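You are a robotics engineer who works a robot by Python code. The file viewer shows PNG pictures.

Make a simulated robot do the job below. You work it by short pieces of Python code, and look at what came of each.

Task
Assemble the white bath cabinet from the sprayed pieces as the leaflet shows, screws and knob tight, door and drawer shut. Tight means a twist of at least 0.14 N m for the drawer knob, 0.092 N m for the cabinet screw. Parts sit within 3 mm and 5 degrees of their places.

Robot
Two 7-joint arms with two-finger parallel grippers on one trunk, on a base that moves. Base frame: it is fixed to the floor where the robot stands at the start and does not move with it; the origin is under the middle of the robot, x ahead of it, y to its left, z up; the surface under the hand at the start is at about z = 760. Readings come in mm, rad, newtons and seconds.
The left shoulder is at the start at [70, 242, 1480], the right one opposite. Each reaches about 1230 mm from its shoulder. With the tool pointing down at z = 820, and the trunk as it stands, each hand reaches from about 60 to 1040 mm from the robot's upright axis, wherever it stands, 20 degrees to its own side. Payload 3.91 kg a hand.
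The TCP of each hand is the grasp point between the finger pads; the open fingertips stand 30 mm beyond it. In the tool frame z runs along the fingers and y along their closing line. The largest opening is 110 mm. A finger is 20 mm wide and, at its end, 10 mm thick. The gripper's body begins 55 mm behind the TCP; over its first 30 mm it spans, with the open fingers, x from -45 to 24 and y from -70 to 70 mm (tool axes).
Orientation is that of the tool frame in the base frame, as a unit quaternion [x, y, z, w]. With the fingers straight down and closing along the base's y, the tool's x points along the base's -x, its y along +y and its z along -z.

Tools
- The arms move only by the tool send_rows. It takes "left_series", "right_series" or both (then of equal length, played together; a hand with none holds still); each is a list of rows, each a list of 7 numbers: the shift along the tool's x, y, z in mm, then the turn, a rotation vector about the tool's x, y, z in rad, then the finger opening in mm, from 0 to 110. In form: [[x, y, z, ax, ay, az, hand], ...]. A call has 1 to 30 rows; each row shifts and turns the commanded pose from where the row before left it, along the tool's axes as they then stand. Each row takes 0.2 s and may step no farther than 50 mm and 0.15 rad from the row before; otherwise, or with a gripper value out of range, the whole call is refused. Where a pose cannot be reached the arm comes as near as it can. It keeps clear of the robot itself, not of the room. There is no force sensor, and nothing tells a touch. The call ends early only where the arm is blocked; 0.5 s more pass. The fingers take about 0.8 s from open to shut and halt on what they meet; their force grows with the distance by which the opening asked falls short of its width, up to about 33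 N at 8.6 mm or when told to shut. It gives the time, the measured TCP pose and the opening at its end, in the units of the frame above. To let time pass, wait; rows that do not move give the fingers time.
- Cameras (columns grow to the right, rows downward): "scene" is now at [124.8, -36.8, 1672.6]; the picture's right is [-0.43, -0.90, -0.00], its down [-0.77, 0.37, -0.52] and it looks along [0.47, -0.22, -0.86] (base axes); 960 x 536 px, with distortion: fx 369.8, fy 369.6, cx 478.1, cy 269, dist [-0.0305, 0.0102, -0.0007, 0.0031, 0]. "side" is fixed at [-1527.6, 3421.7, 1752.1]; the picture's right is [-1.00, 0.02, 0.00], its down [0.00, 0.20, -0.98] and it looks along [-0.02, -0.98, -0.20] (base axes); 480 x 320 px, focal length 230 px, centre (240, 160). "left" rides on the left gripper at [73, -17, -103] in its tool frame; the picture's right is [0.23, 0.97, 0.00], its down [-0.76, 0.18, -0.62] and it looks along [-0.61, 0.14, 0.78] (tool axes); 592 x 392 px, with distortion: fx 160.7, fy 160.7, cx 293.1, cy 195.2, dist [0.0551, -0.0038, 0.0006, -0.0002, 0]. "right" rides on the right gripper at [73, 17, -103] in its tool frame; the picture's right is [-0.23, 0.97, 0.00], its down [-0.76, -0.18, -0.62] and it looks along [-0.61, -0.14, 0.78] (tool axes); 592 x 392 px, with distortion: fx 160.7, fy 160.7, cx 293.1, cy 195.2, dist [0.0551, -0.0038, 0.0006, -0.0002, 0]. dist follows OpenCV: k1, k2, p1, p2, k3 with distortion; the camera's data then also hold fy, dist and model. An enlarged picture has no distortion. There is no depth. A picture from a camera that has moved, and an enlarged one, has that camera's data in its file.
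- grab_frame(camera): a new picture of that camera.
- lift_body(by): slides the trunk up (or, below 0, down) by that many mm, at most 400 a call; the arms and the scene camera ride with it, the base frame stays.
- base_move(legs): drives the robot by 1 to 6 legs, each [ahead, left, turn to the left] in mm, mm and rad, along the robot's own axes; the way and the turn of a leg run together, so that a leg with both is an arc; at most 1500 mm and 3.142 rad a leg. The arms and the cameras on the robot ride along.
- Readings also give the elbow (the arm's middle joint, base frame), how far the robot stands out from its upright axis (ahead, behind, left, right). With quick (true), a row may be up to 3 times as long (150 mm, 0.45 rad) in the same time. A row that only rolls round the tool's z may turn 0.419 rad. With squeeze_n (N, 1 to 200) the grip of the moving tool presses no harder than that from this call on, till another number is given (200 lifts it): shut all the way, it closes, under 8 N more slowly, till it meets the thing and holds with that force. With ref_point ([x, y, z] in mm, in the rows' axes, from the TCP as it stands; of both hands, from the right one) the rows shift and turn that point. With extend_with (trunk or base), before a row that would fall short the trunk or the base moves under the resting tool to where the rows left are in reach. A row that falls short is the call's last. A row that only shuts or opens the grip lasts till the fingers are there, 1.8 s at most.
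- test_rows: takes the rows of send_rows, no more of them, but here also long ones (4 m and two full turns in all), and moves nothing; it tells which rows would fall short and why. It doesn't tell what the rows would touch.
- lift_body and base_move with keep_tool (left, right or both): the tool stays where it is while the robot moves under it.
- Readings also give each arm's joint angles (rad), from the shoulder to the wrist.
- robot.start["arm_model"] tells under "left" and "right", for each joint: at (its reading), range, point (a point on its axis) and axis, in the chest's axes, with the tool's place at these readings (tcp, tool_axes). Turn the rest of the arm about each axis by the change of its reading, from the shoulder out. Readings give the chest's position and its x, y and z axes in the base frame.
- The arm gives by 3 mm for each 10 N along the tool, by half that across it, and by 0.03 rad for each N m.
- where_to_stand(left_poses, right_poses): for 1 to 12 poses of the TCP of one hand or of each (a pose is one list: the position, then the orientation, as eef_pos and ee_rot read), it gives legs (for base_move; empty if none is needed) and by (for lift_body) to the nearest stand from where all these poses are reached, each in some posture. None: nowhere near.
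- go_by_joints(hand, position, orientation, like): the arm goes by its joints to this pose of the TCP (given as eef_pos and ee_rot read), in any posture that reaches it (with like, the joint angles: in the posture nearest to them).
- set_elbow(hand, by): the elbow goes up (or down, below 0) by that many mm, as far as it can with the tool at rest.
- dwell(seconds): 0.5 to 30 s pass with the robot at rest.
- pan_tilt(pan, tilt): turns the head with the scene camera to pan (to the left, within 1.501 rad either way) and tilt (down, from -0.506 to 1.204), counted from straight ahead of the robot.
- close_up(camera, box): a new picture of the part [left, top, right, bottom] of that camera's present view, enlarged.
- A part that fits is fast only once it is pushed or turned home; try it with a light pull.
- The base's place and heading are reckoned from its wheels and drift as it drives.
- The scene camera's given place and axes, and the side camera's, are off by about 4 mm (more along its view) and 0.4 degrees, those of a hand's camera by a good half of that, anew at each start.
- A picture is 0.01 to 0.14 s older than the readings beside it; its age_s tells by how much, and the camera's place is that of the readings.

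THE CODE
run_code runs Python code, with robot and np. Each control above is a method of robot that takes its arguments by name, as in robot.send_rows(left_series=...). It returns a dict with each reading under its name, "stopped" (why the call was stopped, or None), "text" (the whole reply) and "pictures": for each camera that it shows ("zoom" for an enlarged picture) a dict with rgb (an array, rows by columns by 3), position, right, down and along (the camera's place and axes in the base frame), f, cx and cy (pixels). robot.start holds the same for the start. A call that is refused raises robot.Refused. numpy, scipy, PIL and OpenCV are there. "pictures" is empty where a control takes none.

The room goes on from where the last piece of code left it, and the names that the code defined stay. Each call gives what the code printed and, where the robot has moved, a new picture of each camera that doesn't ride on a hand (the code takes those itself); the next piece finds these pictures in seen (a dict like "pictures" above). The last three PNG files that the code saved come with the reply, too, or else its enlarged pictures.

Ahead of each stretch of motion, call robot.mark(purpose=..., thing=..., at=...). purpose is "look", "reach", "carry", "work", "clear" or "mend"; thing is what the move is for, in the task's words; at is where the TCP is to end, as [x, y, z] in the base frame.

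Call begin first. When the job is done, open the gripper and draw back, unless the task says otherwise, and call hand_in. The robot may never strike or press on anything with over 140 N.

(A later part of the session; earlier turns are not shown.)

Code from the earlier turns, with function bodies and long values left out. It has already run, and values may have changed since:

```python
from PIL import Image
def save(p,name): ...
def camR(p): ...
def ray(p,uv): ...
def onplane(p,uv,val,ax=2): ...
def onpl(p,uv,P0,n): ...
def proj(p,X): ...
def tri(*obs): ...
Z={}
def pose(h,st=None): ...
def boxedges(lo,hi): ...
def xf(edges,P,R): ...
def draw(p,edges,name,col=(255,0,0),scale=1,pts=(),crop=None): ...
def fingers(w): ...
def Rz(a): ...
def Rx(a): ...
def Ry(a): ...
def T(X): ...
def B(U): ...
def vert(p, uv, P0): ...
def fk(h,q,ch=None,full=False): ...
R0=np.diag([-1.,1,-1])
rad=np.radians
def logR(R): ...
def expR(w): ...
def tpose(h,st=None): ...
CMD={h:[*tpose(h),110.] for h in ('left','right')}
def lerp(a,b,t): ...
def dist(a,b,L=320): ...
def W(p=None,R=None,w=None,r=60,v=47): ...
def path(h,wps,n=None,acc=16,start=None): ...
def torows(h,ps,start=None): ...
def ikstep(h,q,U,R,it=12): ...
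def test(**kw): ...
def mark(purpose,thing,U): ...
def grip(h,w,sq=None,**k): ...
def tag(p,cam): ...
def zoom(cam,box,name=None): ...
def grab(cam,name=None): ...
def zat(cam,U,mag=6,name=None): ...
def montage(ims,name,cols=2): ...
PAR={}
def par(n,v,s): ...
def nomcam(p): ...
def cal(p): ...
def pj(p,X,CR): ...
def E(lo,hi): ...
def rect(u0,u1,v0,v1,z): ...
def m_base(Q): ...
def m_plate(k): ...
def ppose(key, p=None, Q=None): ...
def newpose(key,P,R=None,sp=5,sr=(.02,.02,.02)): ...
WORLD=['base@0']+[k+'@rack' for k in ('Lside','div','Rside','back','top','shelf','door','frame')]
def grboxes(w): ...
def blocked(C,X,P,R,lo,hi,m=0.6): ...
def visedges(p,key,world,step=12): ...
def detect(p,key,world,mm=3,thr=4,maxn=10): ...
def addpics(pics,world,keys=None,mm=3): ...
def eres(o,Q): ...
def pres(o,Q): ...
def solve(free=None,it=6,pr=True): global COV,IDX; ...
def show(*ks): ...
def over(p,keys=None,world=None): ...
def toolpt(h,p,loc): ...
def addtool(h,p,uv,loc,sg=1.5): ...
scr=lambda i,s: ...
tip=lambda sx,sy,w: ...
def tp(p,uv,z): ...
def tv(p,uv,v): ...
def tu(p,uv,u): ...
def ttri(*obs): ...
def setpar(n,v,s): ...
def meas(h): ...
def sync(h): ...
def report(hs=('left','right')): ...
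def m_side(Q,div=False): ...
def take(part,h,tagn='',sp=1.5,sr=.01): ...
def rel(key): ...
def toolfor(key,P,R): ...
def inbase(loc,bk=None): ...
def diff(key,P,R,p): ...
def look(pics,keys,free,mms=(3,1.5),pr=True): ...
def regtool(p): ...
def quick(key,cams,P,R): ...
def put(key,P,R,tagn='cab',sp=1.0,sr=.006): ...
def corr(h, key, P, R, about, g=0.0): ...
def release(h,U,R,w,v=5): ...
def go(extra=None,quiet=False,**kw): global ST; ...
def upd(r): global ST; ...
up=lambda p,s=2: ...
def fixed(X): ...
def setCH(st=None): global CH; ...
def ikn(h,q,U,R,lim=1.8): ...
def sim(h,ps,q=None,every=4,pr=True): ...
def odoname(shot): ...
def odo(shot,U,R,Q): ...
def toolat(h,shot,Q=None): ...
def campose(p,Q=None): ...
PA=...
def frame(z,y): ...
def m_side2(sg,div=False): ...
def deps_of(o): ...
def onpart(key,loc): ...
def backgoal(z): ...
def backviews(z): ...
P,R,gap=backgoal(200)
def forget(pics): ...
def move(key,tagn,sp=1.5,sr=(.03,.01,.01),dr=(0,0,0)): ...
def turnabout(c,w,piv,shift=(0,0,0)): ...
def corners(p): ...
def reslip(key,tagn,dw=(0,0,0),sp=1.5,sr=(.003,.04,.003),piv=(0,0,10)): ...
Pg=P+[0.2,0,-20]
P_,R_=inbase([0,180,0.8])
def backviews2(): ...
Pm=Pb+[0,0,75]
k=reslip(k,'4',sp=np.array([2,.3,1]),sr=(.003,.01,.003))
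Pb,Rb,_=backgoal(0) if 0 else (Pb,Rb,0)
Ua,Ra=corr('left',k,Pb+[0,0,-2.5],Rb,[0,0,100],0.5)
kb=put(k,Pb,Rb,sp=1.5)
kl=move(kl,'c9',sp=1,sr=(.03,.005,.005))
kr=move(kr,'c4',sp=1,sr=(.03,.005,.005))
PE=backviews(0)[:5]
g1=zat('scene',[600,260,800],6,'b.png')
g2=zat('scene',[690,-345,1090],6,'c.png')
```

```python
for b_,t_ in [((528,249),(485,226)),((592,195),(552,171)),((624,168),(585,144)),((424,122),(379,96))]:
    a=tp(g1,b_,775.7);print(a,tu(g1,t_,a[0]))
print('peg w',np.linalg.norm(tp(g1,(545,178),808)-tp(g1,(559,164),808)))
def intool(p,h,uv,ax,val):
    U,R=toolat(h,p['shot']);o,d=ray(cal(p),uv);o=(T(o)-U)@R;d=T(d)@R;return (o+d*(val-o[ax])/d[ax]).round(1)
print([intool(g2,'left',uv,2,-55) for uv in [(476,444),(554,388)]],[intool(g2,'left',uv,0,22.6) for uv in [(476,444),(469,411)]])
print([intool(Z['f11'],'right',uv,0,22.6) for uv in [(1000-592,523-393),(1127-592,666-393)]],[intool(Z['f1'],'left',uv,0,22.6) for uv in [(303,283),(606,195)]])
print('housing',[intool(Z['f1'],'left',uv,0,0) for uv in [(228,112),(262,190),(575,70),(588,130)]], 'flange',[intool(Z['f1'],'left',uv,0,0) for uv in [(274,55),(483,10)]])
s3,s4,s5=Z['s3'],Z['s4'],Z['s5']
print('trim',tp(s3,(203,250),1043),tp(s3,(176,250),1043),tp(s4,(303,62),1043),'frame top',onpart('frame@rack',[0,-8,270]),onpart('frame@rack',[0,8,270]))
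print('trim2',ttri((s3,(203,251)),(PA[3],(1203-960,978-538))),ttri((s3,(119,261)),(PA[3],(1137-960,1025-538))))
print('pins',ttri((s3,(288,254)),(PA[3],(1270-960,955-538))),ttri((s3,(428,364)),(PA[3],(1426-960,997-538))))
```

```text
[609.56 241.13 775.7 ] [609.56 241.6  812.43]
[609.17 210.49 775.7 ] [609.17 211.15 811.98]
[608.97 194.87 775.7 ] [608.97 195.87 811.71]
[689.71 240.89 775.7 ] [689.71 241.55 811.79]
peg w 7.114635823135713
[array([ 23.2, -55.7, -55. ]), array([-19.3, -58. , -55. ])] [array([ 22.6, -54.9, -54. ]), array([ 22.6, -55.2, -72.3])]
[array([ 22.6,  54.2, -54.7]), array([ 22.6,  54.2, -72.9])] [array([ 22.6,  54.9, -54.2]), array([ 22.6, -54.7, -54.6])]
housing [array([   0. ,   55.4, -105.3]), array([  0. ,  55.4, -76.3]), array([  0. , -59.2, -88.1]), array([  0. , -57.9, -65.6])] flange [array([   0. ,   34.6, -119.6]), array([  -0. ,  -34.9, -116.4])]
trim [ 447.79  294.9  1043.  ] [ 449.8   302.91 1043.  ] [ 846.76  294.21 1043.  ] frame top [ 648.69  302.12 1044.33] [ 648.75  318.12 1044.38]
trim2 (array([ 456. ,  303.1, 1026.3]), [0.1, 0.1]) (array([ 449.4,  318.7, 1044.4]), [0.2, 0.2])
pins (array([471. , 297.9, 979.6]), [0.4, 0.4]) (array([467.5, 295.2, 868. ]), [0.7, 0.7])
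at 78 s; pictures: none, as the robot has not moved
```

```python
RLT=np.c_[[0,0,-1.],[0,1,0],[1,0,0]]   # left tool in the top board's frame
Pt,Rt0=ppose('top@rack');Ug=Pt+Rt0@[-158,-.5,103];Rg=Rt0@RLT;print(Ug)
sync('left');U=CMD['left'][0]
Upre=Ug+Rt0@[-88,0,0]
pl=path('left',[W(U+[0,0,95],None,r=35,v=35),W([520,60,1085],Rz(rad(-25))@Ry(rad(-35))@R0,28,r=120),W(Upre+[-12,0,70],Rg,r=60),W(Upre,Rg,v=30)])
q,*_=sim('left',pl,every=3);print(len(pl),robot.test_rows(left_series=torows('left',pl[:30]))['text'])
Rh=Rz(rad(-12))@Rx(rad(-90));Ph=np.array([640,-25,1130.])
UL=Ph+Rh@[-158,0,103];print('left at handover',UL)
p2=path('left',[W(Ug,Rg),W(Ug+[0,0,55]),W([500,160,1080],Rx(rad(-20))@Rg),W(UL,Rh@RLT)],start=pl[-1]);sim('left',p2,q)
UR=Ph+Rh@[-5,0,35];p3=path('right',[W(UR+Rh@[0,0,-90],Rh,40),W(UR),W(UR+[0,0,0]),W([590,-352,1090],Rz(rad(-90))@Rx(rad(-90))),W([592,-352,1020])]);sim('right',p3)
```

```text
[490.42 255.05 878.96]
2 [ 710. -343. 1050.] [ 1.26  0.01 -1.55  1.11  1.29 -1.4  -0.09] elb [ 625.  161. 1316.] wr [ 701. -329. 1247.] 
5 [ 672. -263. 1080.] [ 1.26  0.21 -1.55  1.5   1.17 -1.38  0.33] elb [ 660.  266. 1315.] wr [ 648. -232. 1274.] 
8 [ 628. -168. 1081.] [ 1.21  0.4  -1.56  1.84  0.96 -1.38  0.75] elb [ 667.  369. 1298.] wr [ 580. -123. 1270.] 
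11 [ 583.  -73. 1083.] [ 1.13  0.56 -1.56  2.11  0.72 -1.45  1.13] elb [ 652.  459. 1276.] wr [ 510.  -21. 1262.] 
14 [ 538.   21. 1082.] [ 1.03  0.69 -1.59  2.34  0.44 -1.57  1.44] elb [ 621.  539. 1252.] wr [ 438.   73. 1248.] 
17 [ 492.  103. 1055.] [ 0.89  0.78 -1.73  2.46 -0.04 -1.73  1.66] elb [ 578.  593. 1216.] wr [ 350.  148. 1191.] 
20 [ 449.  167. 1011.] [ 0.51  0.83 -1.67  2.42 -0.68 -1.8   1.63] elb [ 467.  659. 1135.] wr [ 270.  200. 1097.] 
23 [407. 231. 966.] [ 0.15  0.85 -1.51  2.27 -1.22 -1.8   1.72] elb [ 349.  713. 1099.] wr [209. 244. 996.] 
26 [401. 255. 887.] [ 0.04  0.81 -1.44  2.06 -1.36 -1.79  1.89] elb [ 307.  712. 1080.] wr [202. 259. 894.] 
27 [402. 255. 879.] [ 0.04  0.8  -1.44  2.04 -1.36 -1.79  1.9 ] elb [ 306.  710. 1078.] wr [204. 259. 886.] 
min elbow v 153 max err 0.001 limit margin 0.05
28 every row is in reach
left at handover [ 506.87  108.6  1130.  ]
3 [491. 254. 918.] [ 0.13  0.87 -1.37  2.1  -1.23 -1.71  1.88] elb [ 349.  721. 1106.] wr [292. 258. 925.] 
7 [ 498.  177. 1053.] [ 0.2   0.78 -1.3   2.32 -1.19 -1.74  1.83] elb [ 370.  676. 1081.] wr [ 299.  181. 1060.] 
11 [ 503.  141. 1099.] [ 0.21  0.73 -1.22  2.39 -1.12 -1.65  2.22] elb [ 369.  653. 1063.] wr [ 304.  159. 1112.] 
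15 [ 506.  117. 1122.] [ 0.18  0.7  -1.16  2.41 -1.1  -1.53  2.71] elb [ 359.  646. 1054.] wr [ 310.  154. 1132.] 
18 [ 507.  109. 1130.] [ 0.17  0.69 -1.14  2.42 -1.11 -1.48  2.9 ] elb [ 355.  642. 1050.] wr [ 312.  151. 1137.] 
min elbow v 642 max err 0.001 limit margin 0.1
3 [ 512. -375. 1108.] [ 0.71  1.3  -1.17  2.18  0.46 -0.54  0.69] elb [ -86. -597. 1356.] wr [ 350. -388. 1226.] 
7 [ 539. -302. 1114.] [ 0.57  1.2  -1.08  2.15  0.01 -0.23  0.64] elb [ -71. -582. 1301.] wr [ 360. -358. 1181.] 
11 [ 566. -230. 1119.] [ 0.48  1.05 -0.97  2.06 -0.27  0.11  0.46] elb [ -39. -553. 1229.] wr [ 404. -337. 1143.] 
15 [ 594. -158. 1124.] [ 0.54  0.89 -0.98  1.93 -0.46  0.47  0.23] elb [  26. -522. 1180.] wr [ 476. -310. 1126.] 
19 [ 622.  -80. 1129.] [ 0.67  0.73 -1.04  1.8  -0.63  0.79  0.03] elb [ 119. -487. 1158.] wr [ 565. -261. 1134.] 
23 [ 634.  -45. 1124.] [ 0.64  0.7  -1.06  1.86 -0.72  0.55  0.04] elb [ 121. -474. 1144.] wr [ 549. -215. 1131.] 
27 [ 617. -162. 1111.] [ 0.44  0.84 -0.89  1.96 -0.69  0.21 -0.02] elb [  13. -498. 1145.] wr [ 465. -283. 1118.] 
31 [ 600. -280. 1098.] [ 0.2   0.86 -0.64  2.   -0.7  -0.1  -0.07] elb [ -67. -482. 1127.] wr [ 409. -328. 1105.] 
35 [ 592. -352. 1028.] [ 0.02  0.7  -0.41  1.9  -0.86 -0.15 -0.07] elb [-104. -403. 1059.] wr [ 393. -349. 1035.] 
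36 [ 592. -352. 1020.] [ 0.01  0.68 -0.4   1.89 -0.88 -0.14 -0.07] elb [-105. -394. 1053.] wr [ 393. -349. 1027.] 
min elbow v -600 max err 0.001 limit margin 0.33
at 78 s; pictures: scene, side
```

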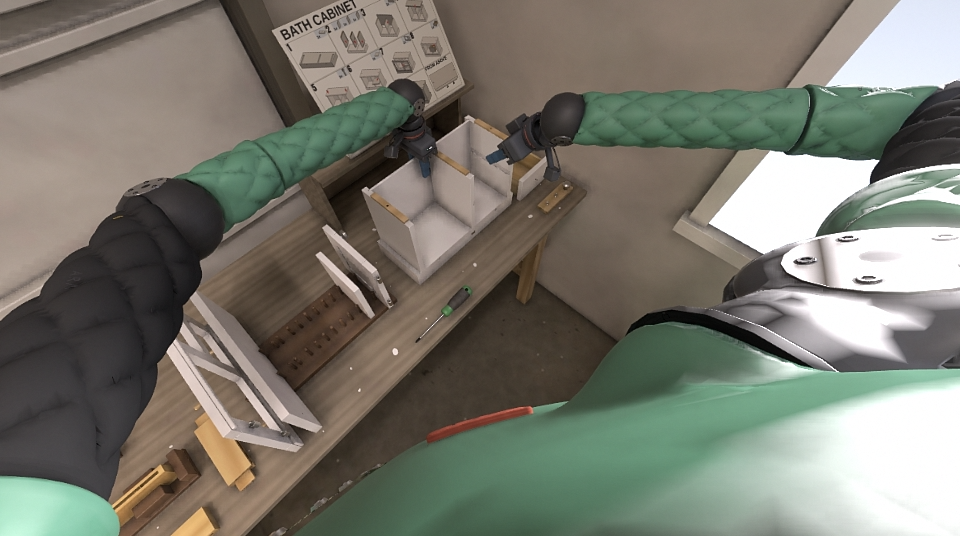

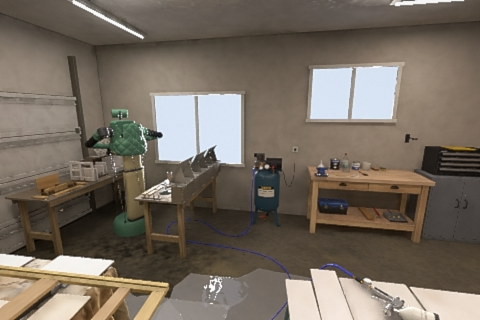

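```python
RLT=np.c_[[0,0,1.],[0,-1,0],[1,0,0]];Rg=Rt0@RLT
Rmid=Ry(rad(-42))@Rz(rad(-140))@R0
pl=path('left',[W(U+[0,0,95],None,r=35,v=35),W([455,150,1050],Rmid,28,r=130),W(Upre+[-5,0,35],Rg,r=30),W(Upre,Rg,v=25)])
q,*_=sim('left',pl,every=3);tt=robot.test_rows(left_series=torows('left',pl[:30]))['text'];print(len(pl),tt)
UL=Ph+Rh@[-158,0,103]
p2=path('left',[W(Ug,Rg),W(Ug+[0,0,55]),W([500,160,1080],Rx(rad(-20))@Rg),W(UL,Rh@RLT)],start=pl[-1]);sim('left',p2,q)
for b in pl: print(b[0].round(),(b[0]+b[1]@[0,0,30]).round(),(b[0]+b[1]@[73,-17,-103]).round())
```

```text
2 [ 710. -343. 1049.] [ 1.26  0.01 -1.55  1.11  1.29 -1.4  -0.09] elb [ 624.  160. 1315.] wr [ 701. -329. 1246.] 
5 [ 666. -256. 1073.] [ 1.31  0.17 -1.63  1.48  1.2  -1.47 -0.01] elb [ 661.  242. 1337.] wr [ 634. -254. 1269.] 
8 [ 612. -153. 1068.] [ 1.35  0.31 -1.74  1.81  1.06 -1.53  0.04] elb [ 680.  316. 1355.] wr [ 552. -158. 1257.] 
11 [ 559.  -50. 1062.] [ 1.38  0.42 -1.88  2.09  0.88 -1.61  0.07] elb [ 687.  374. 1372.] wr [ 470.  -58. 1241.] 
14 [ 505.   53. 1056.] [ 1.41  0.5  -2.06  2.33  0.66 -1.72  0.08] elb [ 688.  418. 1381.] wr [ 391.   49. 1220.] 
17 [ 458.  143. 1036.] [ 1.58  0.29 -2.51  2.46  0.54 -1.8   0.34] elb [ 694.  313. 1452.] wr [ 314.  139. 1177.] 
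20 [431. 194. 993.] [ 1.5   0.37 -2.57  2.41  0.38 -1.8   0.06] elb [ 694.  360. 1411.] wr [ 326.  171. 1128.] ERR 0.31
23 [410. 231. 945.] [ 0.04  0.8  -1.37  2.24 -1.17 -1.8  -1.27] elb [ 309.  709. 1078.] wr [215. 225. 987.] 
26 [401. 255. 887.] [ 0.04  0.81 -1.44  2.06 -1.36 -1.79 -1.26] elb [ 306.  712. 1080.] wr [202. 259. 894.] 
27 [402. 255. 879.] [ 0.04  0.8  -1.44  2.04 -1.36 -1.79 -1.24] elb [ 306.  710. 1078.] wr [204. 259. 886.] 
min elbow v 153 max err 0.464 limit margin 0.0
28 every row is in reach
3 [491. 254. 918.] [ 0.13  0.87 -1.37  2.1  -1.24 -1.7  -1.27] elb [ 348.  721. 1106.] wr [292. 258. 925.] 
7 [ 498.  177. 1053.] [ 0.2   0.78 -1.29  2.32 -1.19 -1.73 -1.31] elb [ 370.  677. 1080.] wr [ 299.  181. 1060.] 
11 [ 503.  141. 1099.] [ 0.21  0.73 -1.22  2.39 -1.12 -1.65 -0.92] elb [ 368.  653. 1063.] wr [ 304.  159. 1112.] 
15 [ 506.  117. 1122.] [ 0.18  0.7  -1.16  2.41 -1.1  -1.53 -0.43] elb [ 358.  646. 1054.] wr [ 310.  154. 1132.] 
18 [ 507.  109. 1130.] [ 0.17  0.69 -1.14  2.42 -1.11 -1.48 -0.24] elb [ 354.  642. 1050.] wr [ 312.  151. 1137.] 
min elbow v 642 max err 0.001 limit margin 0.1
[ 710. -343.  991.] [ 710. -344.  961.] [ 693. -264. 1090.]
[ 710. -343. 1015.] [ 710. -344.  985.] [ 693. -264. 1114.]
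[ 710. -343. 1049.] [ 710. -344. 1019.] [ 693. -264. 1148.]
[ 701. -325. 1076.] [ 702. -326. 1046.] [ 684. -247. 1176.]
[ 683. -291. 1075.] [ 686. -291. 1046.] [ 666. -215. 1176.]
[ 666. -256. 1073.] [ 669. -256. 1044.] [ 647. -182. 1175.]
[ 648. -222. 1071.] [ 653. -221. 1042.] [ 628. -149. 1174.]
[ 630. -188. 1070.] [ 637. -187. 1040.] [ 610. -116. 1173.]
[ 612. -153. 1068.] [ 620. -152. 1039.] [ 591.  -83. 1172.]
[ 594. -119. 1066.] [ 604. -117. 1037.] [ 572.  -50. 1170.]
[ 576.  -84. 1064.] [ 588.  -83. 1036.] [ 552.  -17. 1169.]
[ 559.  -50. 1062.] [ 571.  -48. 1034.] [ 533.   16. 1168.]
[ 541.  -16. 1060.] [ 555.  -14. 1033.] [ 514.   49. 1166.]
[ 523.   19. 1058.] [ 538.   20. 1032.] [ 494.   82. 1164.]
[ 505.   53. 1056.] [ 522.   55. 1031.] [ 475.  116. 1162.]
[ 488.   87. 1052.] [ 506.   88. 1028.] [ 455.  147. 1159.]
[ 472.  117. 1046.] [ 492.  118. 1023.] [ 436.  175. 1153.]
[ 458.  143. 1036.] [ 480.  144. 1015.] [ 416.  197. 1144.]
[ 447.  165. 1024.] [ 470.  166. 1005.] [ 398.  214. 1131.]
[ 438.  181. 1010.] [463. 183. 993.] [ 382.  224. 1115.]
[431. 194. 993.] [457. 196. 979.] [ 366.  231. 1096.]
[424. 206. 977.] [452. 209. 966.] [ 351.  238. 1076.]
[417. 219. 961.] [446. 221. 953.] [ 336.  246. 1055.]
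[410. 231. 945.] [440. 233. 939.] [ 321.  254. 1032.]
[404. 244. 929.] [434. 245. 926.] [ 307.  264. 1009.]
[400. 253. 909.] [430. 253. 908.] [298. 271. 983.]
[401. 255. 887.] [431. 255. 887.] [298. 273. 960.]
[402. 255. 879.] [432. 255. 879.] [299. 273. 952.]
at 78 s; pictures: scene, side
```

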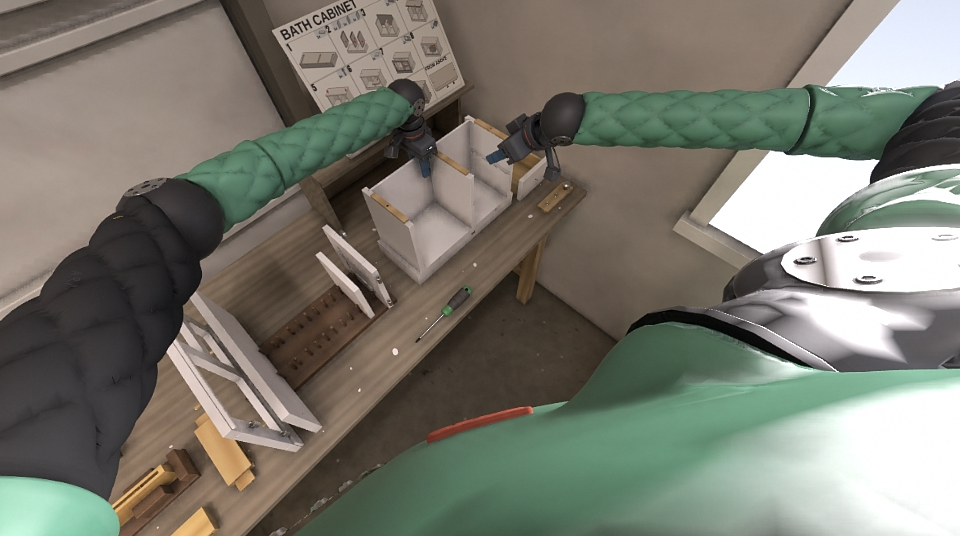

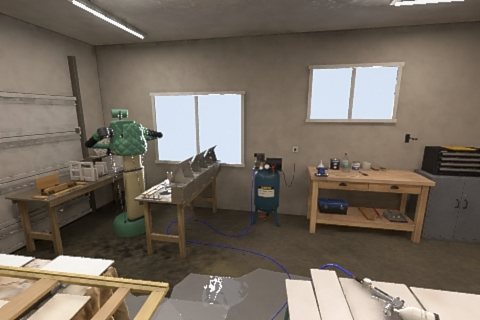

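```python
Rmid=Rz(rad(-40))@Ry(rad(-48))@Rz(rad(-130))@R0
Rm2=Rz(rad(-22))@Ry(rad(8))@Rg
pl=path('left',[W(U+[0,0,98],None,r=35,v=35),W([440,90,1060],Rmid,28,r=130),W([385,235,905],Rm2,r=50),W(Upre,Rg,v=35)])
q,*_=sim('left',pl,every=2);tt=robot.test_rows(left_series=torows('left',pl[:30]))['text'];print(len(pl),tt)
for b in pl[14:]: print(b[0].round(),(b[0]+b[1]@[0,0,30]).round(),(b[0]+b[1]@[73,-17,-103]).round())
```

```text
1 [ 710. -343. 1014.] [ 1.23 -0.01 -1.57  1.07  1.27 -1.36 -0.11] elb [ 616.  156. 1299.] wr [ 701. -329. 1211.] 
3 [ 703. -332. 1078.] [ 1.29  0.04 -1.55  1.2   1.28 -1.43 -0.07] elb [ 636.  176. 1330.] wr [ 690. -318. 1275.] 
5 [ 669. -277. 1078.] [ 1.31  0.15 -1.62  1.46  1.18 -1.42 -0.06] elb [ 659.  234. 1338.] wr [ 635. -262. 1273.] 
7 [ 635. -222. 1075.] [ 1.33  0.25 -1.69  1.68  1.06 -1.41 -0.07] elb [ 673.  283. 1349.] wr [ 581. -202. 1266.] 
9 [ 600. -167. 1073.] [ 1.36  0.33 -1.77  1.88  0.92 -1.41 -0.08] elb [ 682.  326. 1360.] wr [ 528. -139. 1257.] 
11 [ 566. -111. 1070.] [ 1.38  0.4  -1.86  2.06  0.76 -1.41 -0.1 ] elb [ 687.  364. 1371.] wr [ 477.  -73. 1246.] 
13 [ 531.  -56. 1067.] [ 1.4   0.46 -1.97  2.22  0.57 -1.43 -0.13] elb [ 689.  398. 1379.] wr [ 430.   -5. 1233.] 
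15 [ 497.   -1. 1065.] [ 1.41  0.52 -2.09  2.36  0.36 -1.46 -0.18] elb [ 687.  430. 1384.] wr [ 386.   66. 1219.] 
17 [ 464.   54. 1058.] [ 1.42  0.56 -2.24  2.46  0.12 -1.52 -0.24] elb [ 684.  454. 1382.] wr [ 345.  134. 1199.] 
19 [ 437.  104. 1037.] [ 1.38  0.54 -2.42  2.5  -0.13 -1.66 -0.32] elb [ 680.  453. 1362.] wr [ 305.  189. 1163.] 
21 [ 420.  143. 1003.] [ 1.2   0.61 -2.43  2.46 -0.4  -1.8  -0.56] elb [ 648.  498. 1286.] wr [ 269.  225. 1109.] 
23 [407. 178. 966.] [ 0.91  0.76 -2.28  2.38 -0.74 -1.8  -0.89] elb [ 571.  593. 1205.] wr [ 239.  255. 1046.] 
25 [393. 213. 928.] [ 0.72  0.82 -2.2   2.26 -1.01 -1.8  -1.07] elb [ 516.  639. 1169.] wr [214. 287. 981.] 
27 [390. 240. 898.] [ 0.46  0.86 -1.96  2.15 -1.21 -1.8  -1.18] elb [ 439.  683. 1132.] wr [200. 296. 925.] 
29 [398. 251. 885.] [ 0.17  0.84 -1.61  2.08 -1.31 -1.8  -1.23] elb [ 351.  706. 1094.] wr [200. 271. 898.] 
31 [402. 255. 879.] [ 0.05  0.81 -1.46  2.04 -1.35 -1.8  -1.24] elb [ 311.  709. 1079.] wr [204. 260. 886.] 
min elbow v 153 max err 0.001 limit margin 0.01
32 every row is in reach
[ 514.  -29. 1066.] [ 530.  -37. 1042.] [ 510.   58. 1159.]
[ 497.   -1. 1065.] [ 513.  -11. 1041.] [ 494.   85. 1158.]
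[ 480.   26. 1063.] [ 496.   15. 1040.] [ 478.  113. 1156.]
[ 464.   54. 1058.] [ 481.   41. 1037.] [ 461.  139. 1153.]
[ 449.   80. 1049.] [ 468.   67. 1029.] [ 444.  163. 1146.]
[ 437.  104. 1037.] [ 457.   91. 1018.] [ 426.  184. 1135.]
[ 427.  125. 1021.] [ 448.  112. 1004.] [ 409.  201. 1122.]
[ 420.  143. 1003.] [442. 131. 988.] [ 392.  215. 1105.]
[413. 161. 984.] [437. 149. 971.] [ 375.  228. 1086.]
[407. 178. 966.] [432. 167. 954.] [ 359.  241. 1066.]
[400. 196. 947.] [426. 184. 938.] [ 342.  255. 1044.]
[393. 213. 928.] [420. 202. 921.] [ 326.  268. 1021.]
[389. 230. 910.] [416. 219. 906.] [311. 280. 999.]
[390. 240. 898.] [419. 232. 895.] [303. 283. 981.]
[394. 246. 891.] [424. 240. 889.] [301. 280. 971.]
[398. 251. 885.] [428. 248. 884.] [300. 276. 961.]
[401. 254. 880.] [431. 253. 880.] [299. 274. 954.]
[402. 255. 879.] [432. 255. 879.] [299. 273. 952.]
at 78 s; pictures: scene, side
```

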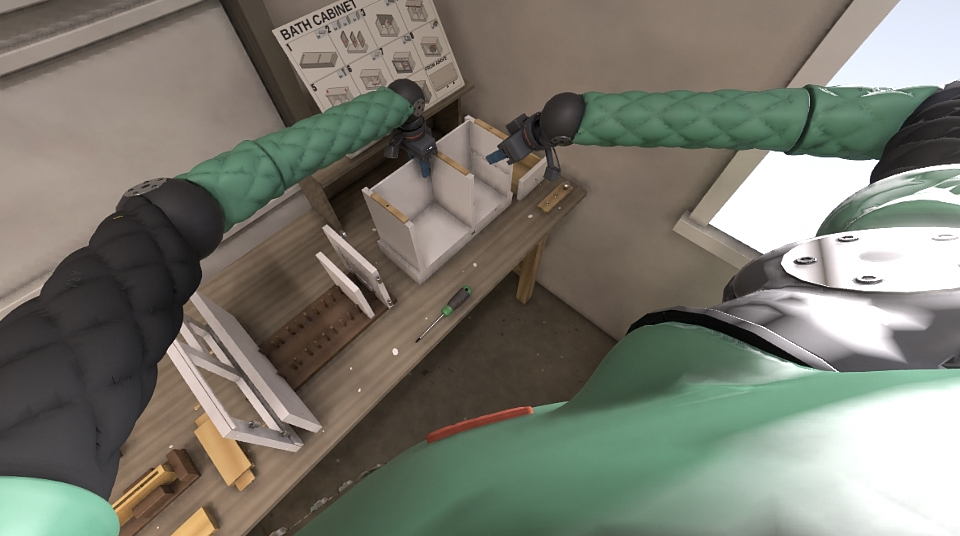

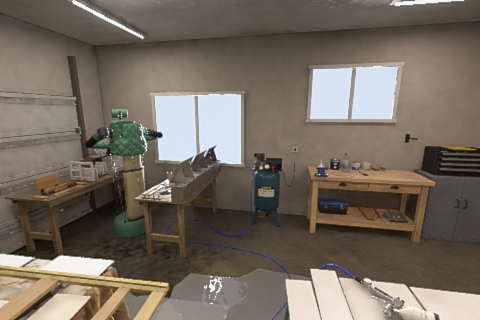

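```python
pl=path('left',[W(U+[0,0,108],None,r=40,v=40),W([435,80,1035],Rmid,28,r=130,v=48),W([385,235,900],Rm2,r=50,v=48),W(Upre,Rg,v=45)],acc=22)
q,mv,me,mm=sim('left',pl,every=5);tt=robot.test_rows(left_series=torows('left',pl[:30]))['text'];print(len(pl),tt)
print([(b[0]+b[1]@[0,0,30]).round().tolist() for b in pl[2:14]])
if len(pl)<=30 and tt.startswith('every'):
    mark('reach','top board',Upre);go(left=pl)
    PF=[zat('left',[450,255,900],2.5),zat('left',[500,300,950],2),zat('left',[560,260,830],3),zat('left',[640,0,880],2.5),zat('scene',[450,260,890],6),zat('scene',[640,-200,1000],5),zat('scene',[640,-450,1000],5)]
    look(PF,None,[]);report(['left'])
    montage([over(p) for p in PF[:4]],'a.png');save(over(PF[4]),'b.png') if 0 else Image.fromarray(over(PF[4])).save('b.png')
```

```text
4 [ 679. -295. 1085.] [ 1.31  0.12 -1.59  1.38  1.22 -1.43 -0.06] elb [ 654.  216. 1338.] wr [ 652. -281. 1281.] 
9 [ 589. -156. 1067.] [ 1.36  0.34 -1.8   1.92  0.87 -1.4  -0.08] elb [ 683.  331. 1360.] wr [ 512. -126. 1249.] 
14 [ 499.  -18. 1048.] [ 1.39  0.48 -2.08  2.31  0.38 -1.45 -0.15] elb [ 687.  412. 1373.] wr [ 389.   47. 1204.] 
19 [ 425.  113. 1004.] [ 1.34  0.48 -2.49  2.46 -0.22 -1.74 -0.32] elb [ 677.  425. 1336.] wr [ 285.  198. 1122.] 
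24 [392. 212. 920.] [ 0.72  0.81 -2.2   2.25 -1.01 -1.8  -1.06] elb [ 515.  635. 1165.] wr [213. 286. 972.] 
29 [402. 255. 879.] [ 0.05  0.81 -1.46  2.04 -1.35 -1.8  -1.24] elb [ 311.  709. 1079.] wr [204. 259. 886.] 
min elbow v 153 max err 0.001 limit margin 0.05
30 every row is in reach
[[710.0, -344.0, 1035.0], [699.0, -324.0, 1059.0], [682.0, -297.0, 1055.0], [666.0, -269.0, 1052.0], [649.0, -242.0, 1048.0], [633.0, -215.0, 1045.0], [616.0, -188.0, 1042.0], [600.0, -161.0, 1039.0], [583.0, -134.0, 1036.0], [566.0, -107.0, 1033.0], [549.0, -80.0, 1030.0], [532.0, -54.0, 1027.0]]
t 84.8 rows 30
left at [403.6 255.  878.8] err [ 1.1 -0.4 -0.2] mrad [-5.  3. -0.] read-cam [-1.   4.7  0.2] w 27.0 q [ 0.22  0.81 -1.65  2.03 -1.26 -1.92 -1.18] elb [ 365.  683. 1088.]
n 1140 median 0.3 >3: 0.0
left at [401.3 255.1 877.1] err [-1.1 -0.3 -1.9] mrad [-4.  4. -1.] read-cam [1.3 4.6 1.9] w 27.0 q [ 0.22  0.81 -1.65  2.03 -1.26 -1.92 -1.18] elb [ 365.  683. 1088.]
at 85 s; pictures: scene, side, a.png, b.png
```

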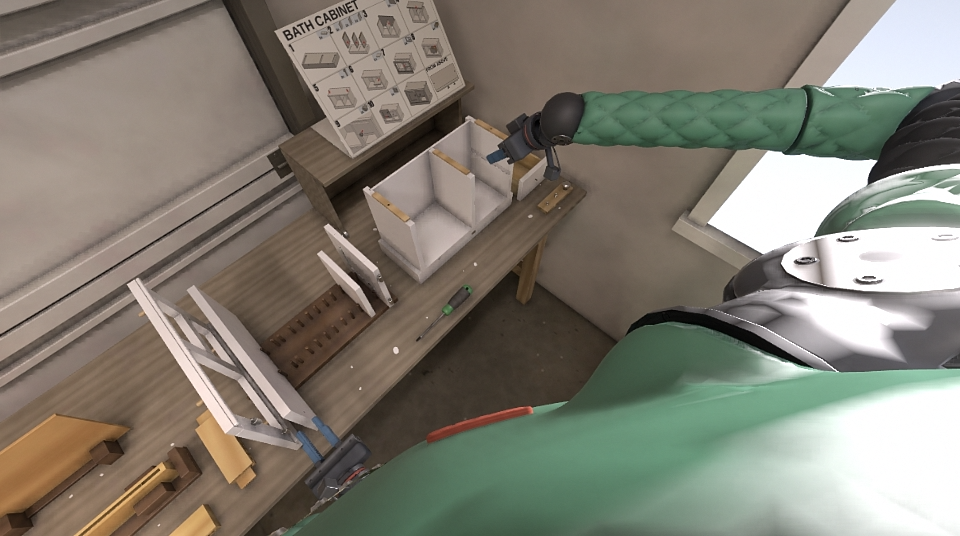

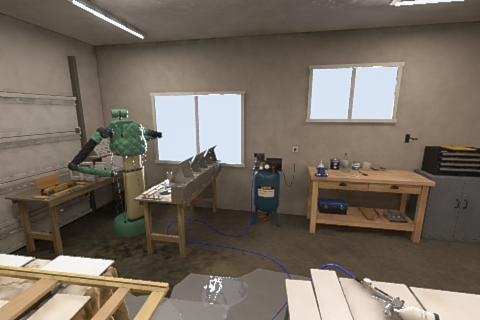

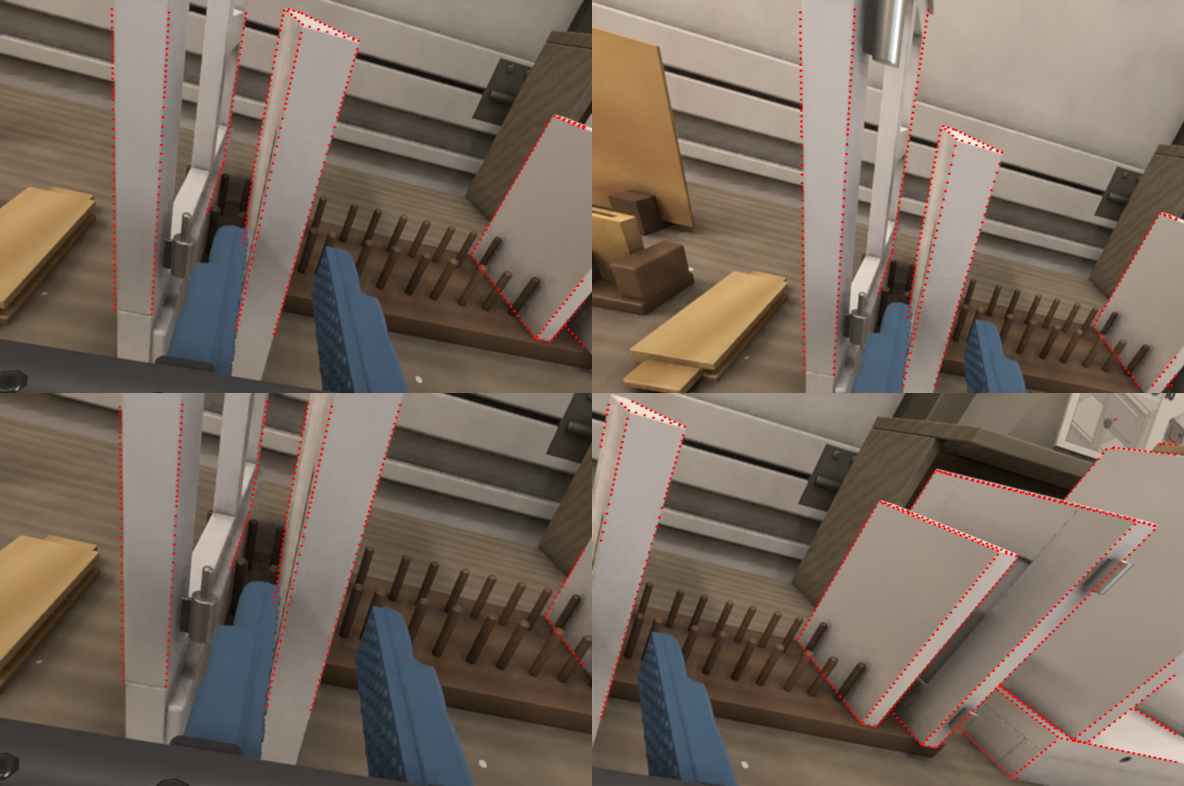

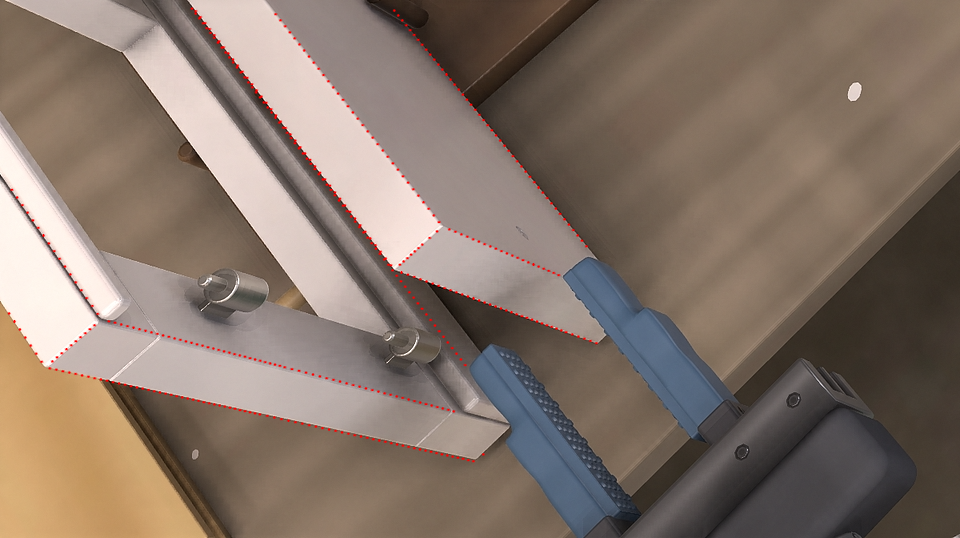

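```python
solve(it=3);show('top@rack','frame@rack','odo1','cam_left','cam_right','cam_scene','d_top','d_frame','base@0')
Pt,Rt0=ppose('top@rack');Ug=Pt+Rt0@[-156,0,102];Rg=Rt0@RLT
sync('left');mark('reach','top board',Ug)
go(left=path('left',[W(Ug,Rg,27,v=25)]));grip('left',0)
k=take('top','left')
mark('carry','top board',UL)
U,Rc=sync('left');go(left=path('left',[W(U+[0,0,20],Ry(-.03)@Rc,v=8)]))
k=reslip(k,'1',sp=np.array([2,.3,2]),sr=(.003,.03,.003),piv=(0,0,-5))
PF=[zat('left',[480,255,930],2.5),zat('left',[500,300,950],2),zat('left',[640,0,880],2.5),zat('scene',[450,260,890],6),zat('scene',[800,260,890],6),zat('side',[650,260,900],6)]
look(PF[:5],None,[k],(4,3,2,1.2));show(k);Pk,Rk=ppose(k,PF[0]);print(Pk,logR(Rk)*1000,[(Pk+Rk@[x,0,0]).round(1) for x in(-200,80,200)])
montage([over(PF[3]),over(PF[4])],'a.png')
```

```text
n 33480 median 0.26 >3: 0.0
top@rack [648.3 255.  777.6   0.   -0.1  -4. ] +- [0.3 0.3 0.9 1.1 0.7 0.6]
frame@rack [648.6 310.8 776.1   2.4  -0.2  -3.8] +- [0.4 0.3 1.1 1.  0.8 0.7]
odo1 [ -6.   -6.8  -0.1  -0.4  -0.  -16.6] +- [0.4 0.3 0.1 0.3 0.4 0.3]
cam_left [-0.8  1.3 -1.7  2.3  0.1  3.6] +- [0.1 0.2 0.2 0.4 0.3 0.4]
cam_right [ 0.8 -0.1 -1.4  4.1  2.8  1.6] +- [0.1 0.2 0.2 0.5 0.4 0.4]
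cam_scene [-0.5  0.4  3.  -2.1 -0.4  6.2] +- [0.3 0.4 0.4 0.4 0.4 0.3]
d_top [400.1  17.6 169.9] +- [0.4 0.1 0.9]
d_frame [399.6  16.  269.9] +- [0.4 0.1 1.1]
base@0 [ 556.1 -357.7  811.7   -0.1   -0.2   -4.1] +- [0.2 0.2 0.2 0.2 0.2 0.4]
t 86.4 rows 6
left at [493.3 254.  879.3] err [ 1.  -1.6 -0.3] mrad [ 2. -4.  3.] read-cam [-1.3  5.4 -0.4] w 27.0 q [ 0.14  0.84 -1.39  1.99 -1.23 -1.71 -1.19] elb [ 348.  708. 1098.]
t 87.0 rows 1
left at [492.9 253.5 879.4] err [ 0.6 -2.1 -0.3] mrad [ 3. -4.  4.] read-cam [-1.4  5.4 -0.4] w 17.7 q [ 0.14  0.84 -1.39  1.99 -1.23 -1.71 -1.19] elb [ 348.  708. 1098.]
t 88.2 rows 4
left at [493.9 255.1 899.7] err [1.  1.6 0.3] mrad [-2.  9. -1.] read-cam [-1.5  5.8 -0.6] w 17.6 q [ 0.14  0.86 -1.38  2.03 -1.24 -1.72 -1.22] elb [ 346.  712. 1105.]
n 430 median 0.57 >3: 0.04
top@left1 [-103.4   -0.6  155.1    3.6  -25.1    7.2] +- [0.6 0.2 0.6 0.9 3.5 1.5]
[650.6  255.8  798.59] [ 6.    4.33 -0.49] [array([450.6, 255.9, 799.5]), array([730.6, 255.8, 798.2]), array([850.6, 255.7, 797.7])]
at 88 s; pictures: scene, side, a.png
```

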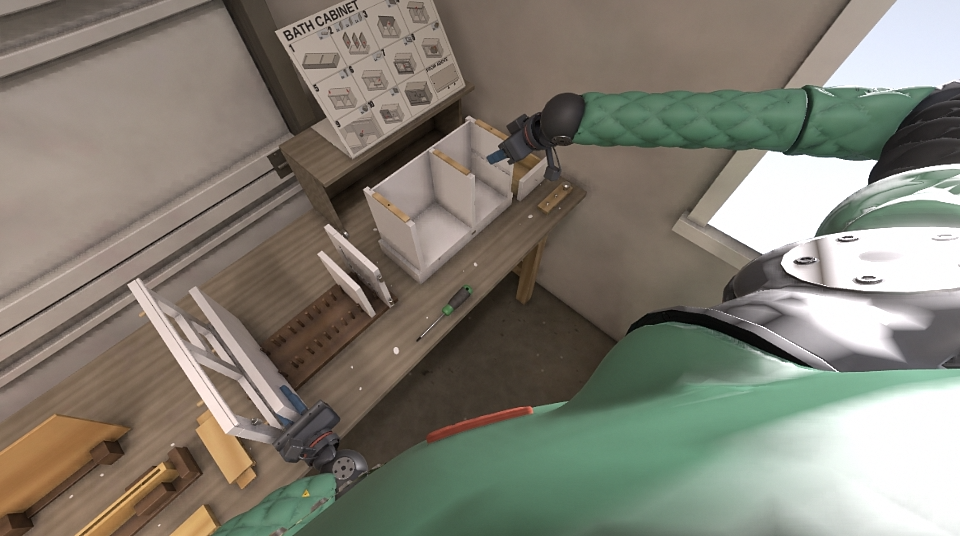

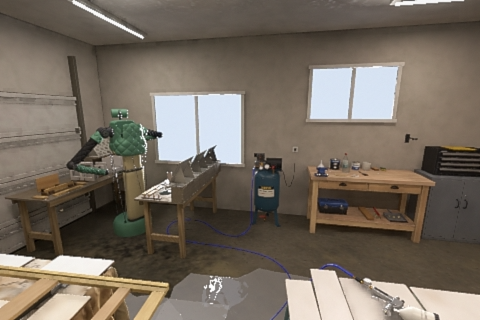

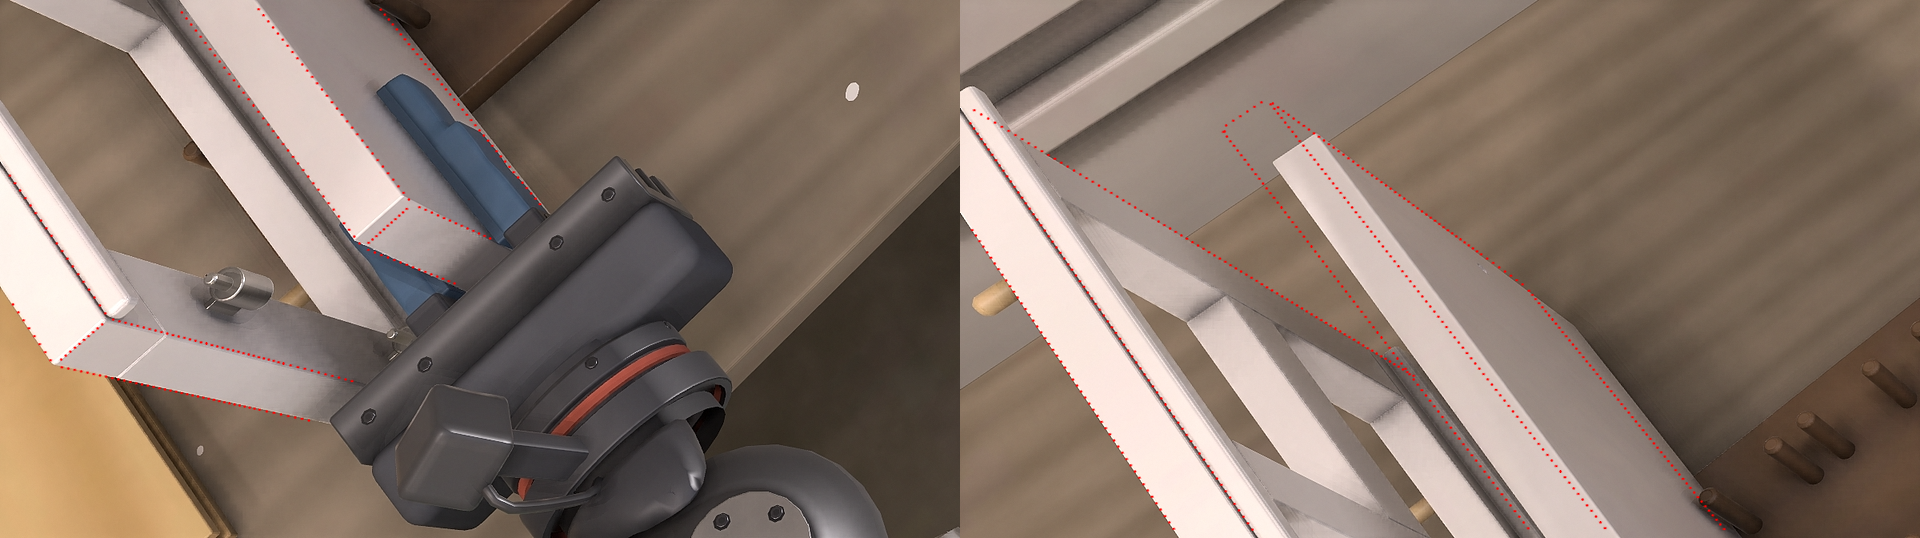

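```python
forget(PF);PAR.pop(k);WORLD[WORLD.index(k)]='top@left';k=reslip('top@left','1',dw=(0,-.095,0),sp=np.array([3,.3,3]),sr=(.003,.03,.003),piv=(0,0,-40))
look(PF[:5],None,[k],(6,4,3,2,1.2));show(k);Pk,Rk=ppose(k,PF[0]);print(Pk,logR(Rk)*1000,[(Pk+Rk@[x,0,0]).round(1) for x in(-200,80,200)])
p0,r0=rel('top@left');p1,r1_=rel(k);D=r1_@r0.T;print('slip',logR(D),'pivot',np.linalg.lstsq((np.eye(3)-D)[np.ix_([0,2],[0,2])],(p1-D@p0)[[0,2]],rcond=None)[0])
print('rack edges',tp(Z['s2'],(817,293),777.5),tp(Z['s2'],(745,9),777.5))
montage([over(PF[3]),over(PF[4])],'a.png')
```

```text
n 459 median 0.5 >3: 0.02
top@left1 [-117.4   -0.3  143.9    4.2   -5.3    5.6] +- [0.3 0.2 0.4 0.8 1.8 1.2]
[640.07 255.62 784.34] [ 3.92 79.82 -0.57] [array([440.7, 255.7, 800.3]), array([719.8, 255.6, 778. ]), array([839.4, 255.5, 768.4])]
slip [ 0.   -0.1   0.01] pivot [ 0.62 -1.37]
rack edges [566.79 -82.5  777.5 ] [725.84 -83.26 777.5 ]
at 88 s; pictures: a.png
```

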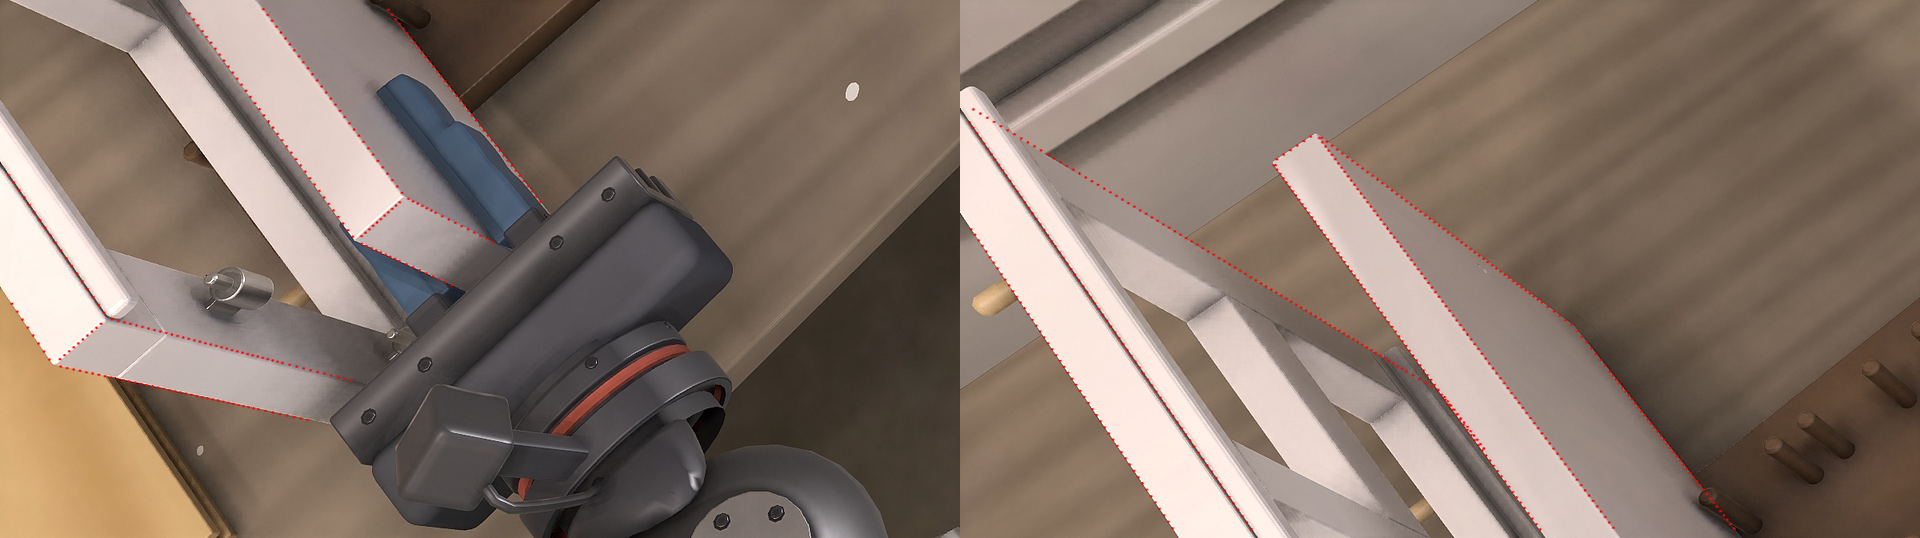

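```python
ZT=761.8
def r2(th): return np.array([[np.cos(th),np.sin(th)],[-np.sin(th),np.cos(th)]])
def droop(u,z):
    for th in np.arange(0,1.5,.002):
        M=r2(th);C=np.array([u,z])+M@[356,-102.];N=np.array([u,z])+M@[-44,-102.]
        if C[1]<=(ZT if C[0]>726 else 777.5): break
        if C[0]>726 and np.interp(726,[N[0],C[0]],[N[1],C[1]])<=777.5: break
    return th,C
def frameclear(u,z,th):
    M=r2(th);pts_=[]
    for (a,b,c,d) in ((-110,-55,-45,26),(-250,-110,-50,55),(-125,-83,55,95)):
        g=np.stack(np.meshgrid(np.linspace(a,b,15),np.linspace(c,d,15)),-1).reshape(-1,2)@M.T+[u,z];pts_.append(g)
    g=np.concatenate(pts_);dx=448.6-g[:,0];dz=g[:,1]-1046.5
    return np.where((dx>0)&(dz>0),np.hypot(dx,dz),np.maximum(dx,dz)).min()
U,Rc=sync('left')
kn=[(U[0],U[2]),(487,925),(480,960),(474,1000),(470,1035),(476,1070),(505,1100),(560,1122),(620,1140),(675,1150)]
for u,z in kn:
    th,C=droop(u,z);print(u,z,round(np.degrees(th),1),C.round(),round(frameclear(u,z,th),1))
```

```text
493.3938712380725 898.2767915482458 4.6 [840. 768.] 8.0
487 925 10.2 [819. 762.] 11.1
480 960 16.4 [793. 762.] 14.0
474 1000 23.8 [758. 763.] 14.4
470 1035 28.9 [732. 774.] 30.7
476 1070 36.2 [703. 777.] 46.8
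505 1100 44.6 [687. 777.] 61.7
560 1122 52.6 [695. 777.] 91.9
620 1140 62.2 [696. 777.] 121.2
675 1150 85.8 [599. 788.] 155.1
at 88 s; pictures: none, as the robot has not moved
```

```python
def rackpose(u,z,th): return np.array([u,255.0-.004*(u-648),z]),Rt0@Ry(th)@RLT
dense=[]
from scipy.interpolate import PchipInterpolator
kn=np.array([(U[0],U[2]),(486,925),(479,960),(473,1000),(470,1035),(478,1070),(507,1100),(560,1122),(620,1139)]);s=np.r_[0,np.cumsum(np.linalg.norm(np.diff(kn,axis=0),axis=1))];f=PchipInterpolator(s,kn)
wps=[]
for t_ in np.linspace(0,s[-1],14)[1:]:
    u,z=f(t_);th,C=droop(u,z);wps.append(W(*rackpose(u,z,th+.01),r=30,v=26))
wps+=[W(*rackpose(655,1180,rad(70)),r=30,v=28),W(*rackpose(665,1235,rad(88)),v=35)]
pl=path('left',wps);q,mv,me,mm=sim('left',pl,every=3);tt=robot.test_rows(left_series=torows('left',pl[:30]))['text'];print(len(pl),tt)
print([round(frameclear(b[0][0],b[0][2],logR(Rt0.T@b[1]@RLT.T)[1])) for b in pl])
if tt.startswith('every') and me<.01:
    mark('carry','top board',pl[-1][0]);go(left=pl)
    PF=[zat('left',[660,255,1100],2),zat('left',[600,300,1046],2),zat('scene',[650,260,1100],4),zat('scene',[650,260,900],4),zat('side',[650,260,1000],6)]
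    k=reslip('top@left','2',sp=np.array([4,.3,4]),sr=(.003,.06,.003)) if 0 else k
    p0,r0=rel('top@left');WORLD[WORLD.index(k)]='top@left2';k='top@left2';newpose(k,p0,r0,sp=np.array([5,.4,3]),sr=(.005,.04,.005))
    for p in PF: regtool(p)
    montage([over(PF[2],world=WORLD),over(PF[3],world=WORLD)],'a.png');montage([over(PF[0],world=WORLD),up(PF[4])],'b.png')
```

```text
2 [488. 256. 918.] [ 0.14  0.89 -1.37  2.16 -1.09 -1.68 -1.29] elb [ 353.  728. 1115.] wr [291. 260. 952.] 
5 [478. 256. 967.] [ 0.14  0.94 -1.33  2.33 -0.89 -1.69 -1.39] elb [ 360.  744. 1136.] wr [ 289.  260. 1034.] 
8 [ 471.  256. 1023.] [ 0.17  0.97 -1.27  2.49 -0.67 -1.73 -1.48] elb [ 372.  753. 1152.] wr [ 294.  260. 1118.] 
11 [ 481.  256. 1073.] [ 0.21  0.93 -1.15  2.49 -0.42 -1.76 -1.57] elb [ 387.  732. 1140.] wr [ 340.  234. 1149.] ERR 0.18
14 [ 522.  256. 1107.] [ 0.29  0.93 -0.94  2.49  0.02 -1.78 -1.67] elb [ 418.  724. 1154.] wr [ 425.  228. 1217.] ERR 0.20
17 [ 579.  255. 1128.] [ 0.34  0.98 -0.75  2.49  0.38 -1.77 -1.74] elb [ 436.  737. 1184.] wr [ 486.  249. 1284.] ERR 0.08
20 [ 632.  255. 1154.] [ 0.42  1.   -0.65  2.44  0.66 -1.79 -1.8 ] elb [ 458.  735. 1204.] wr [ 543.  259. 1333.] 
23 [ 659.  255. 1204.] [ 0.69  1.06 -0.76  2.34  1.07 -1.8  -1.76] elb [ 511.  734. 1275.] wr [ 610.  258. 1397.] 
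26 [ 665.  255. 1235.] [ 0.88  1.09 -0.88  2.26  1.34 -1.8  -1.75] elb [ 535.  733. 1323.] wr [ 650.  258. 1432.] 
min elbow v 717 max err 0.215 limit margin 0.01
27 left hand would fall short: row 10, 11, 12, 13, 14, 15, 16, 17, 18, 19, 20, 21, 22, 23, 24, 25, 26, 27 (row 10: joint 4 at its end (1 is at the shoulder); short by 4.0 mm and 0.0 rad; another posture of the arm reaches the last pose; with extend_with the robot looks for a place from which the rows are in reach)
[11, 11, 12, 12, 14, 15, 15, 15, 24, 33, 40, 46, 51, 60, 71, 82, 92, 102, 111, 121, 138, 158, 180, 201, 223, 237, 242]
at 88 s; pictures: scene, side
```

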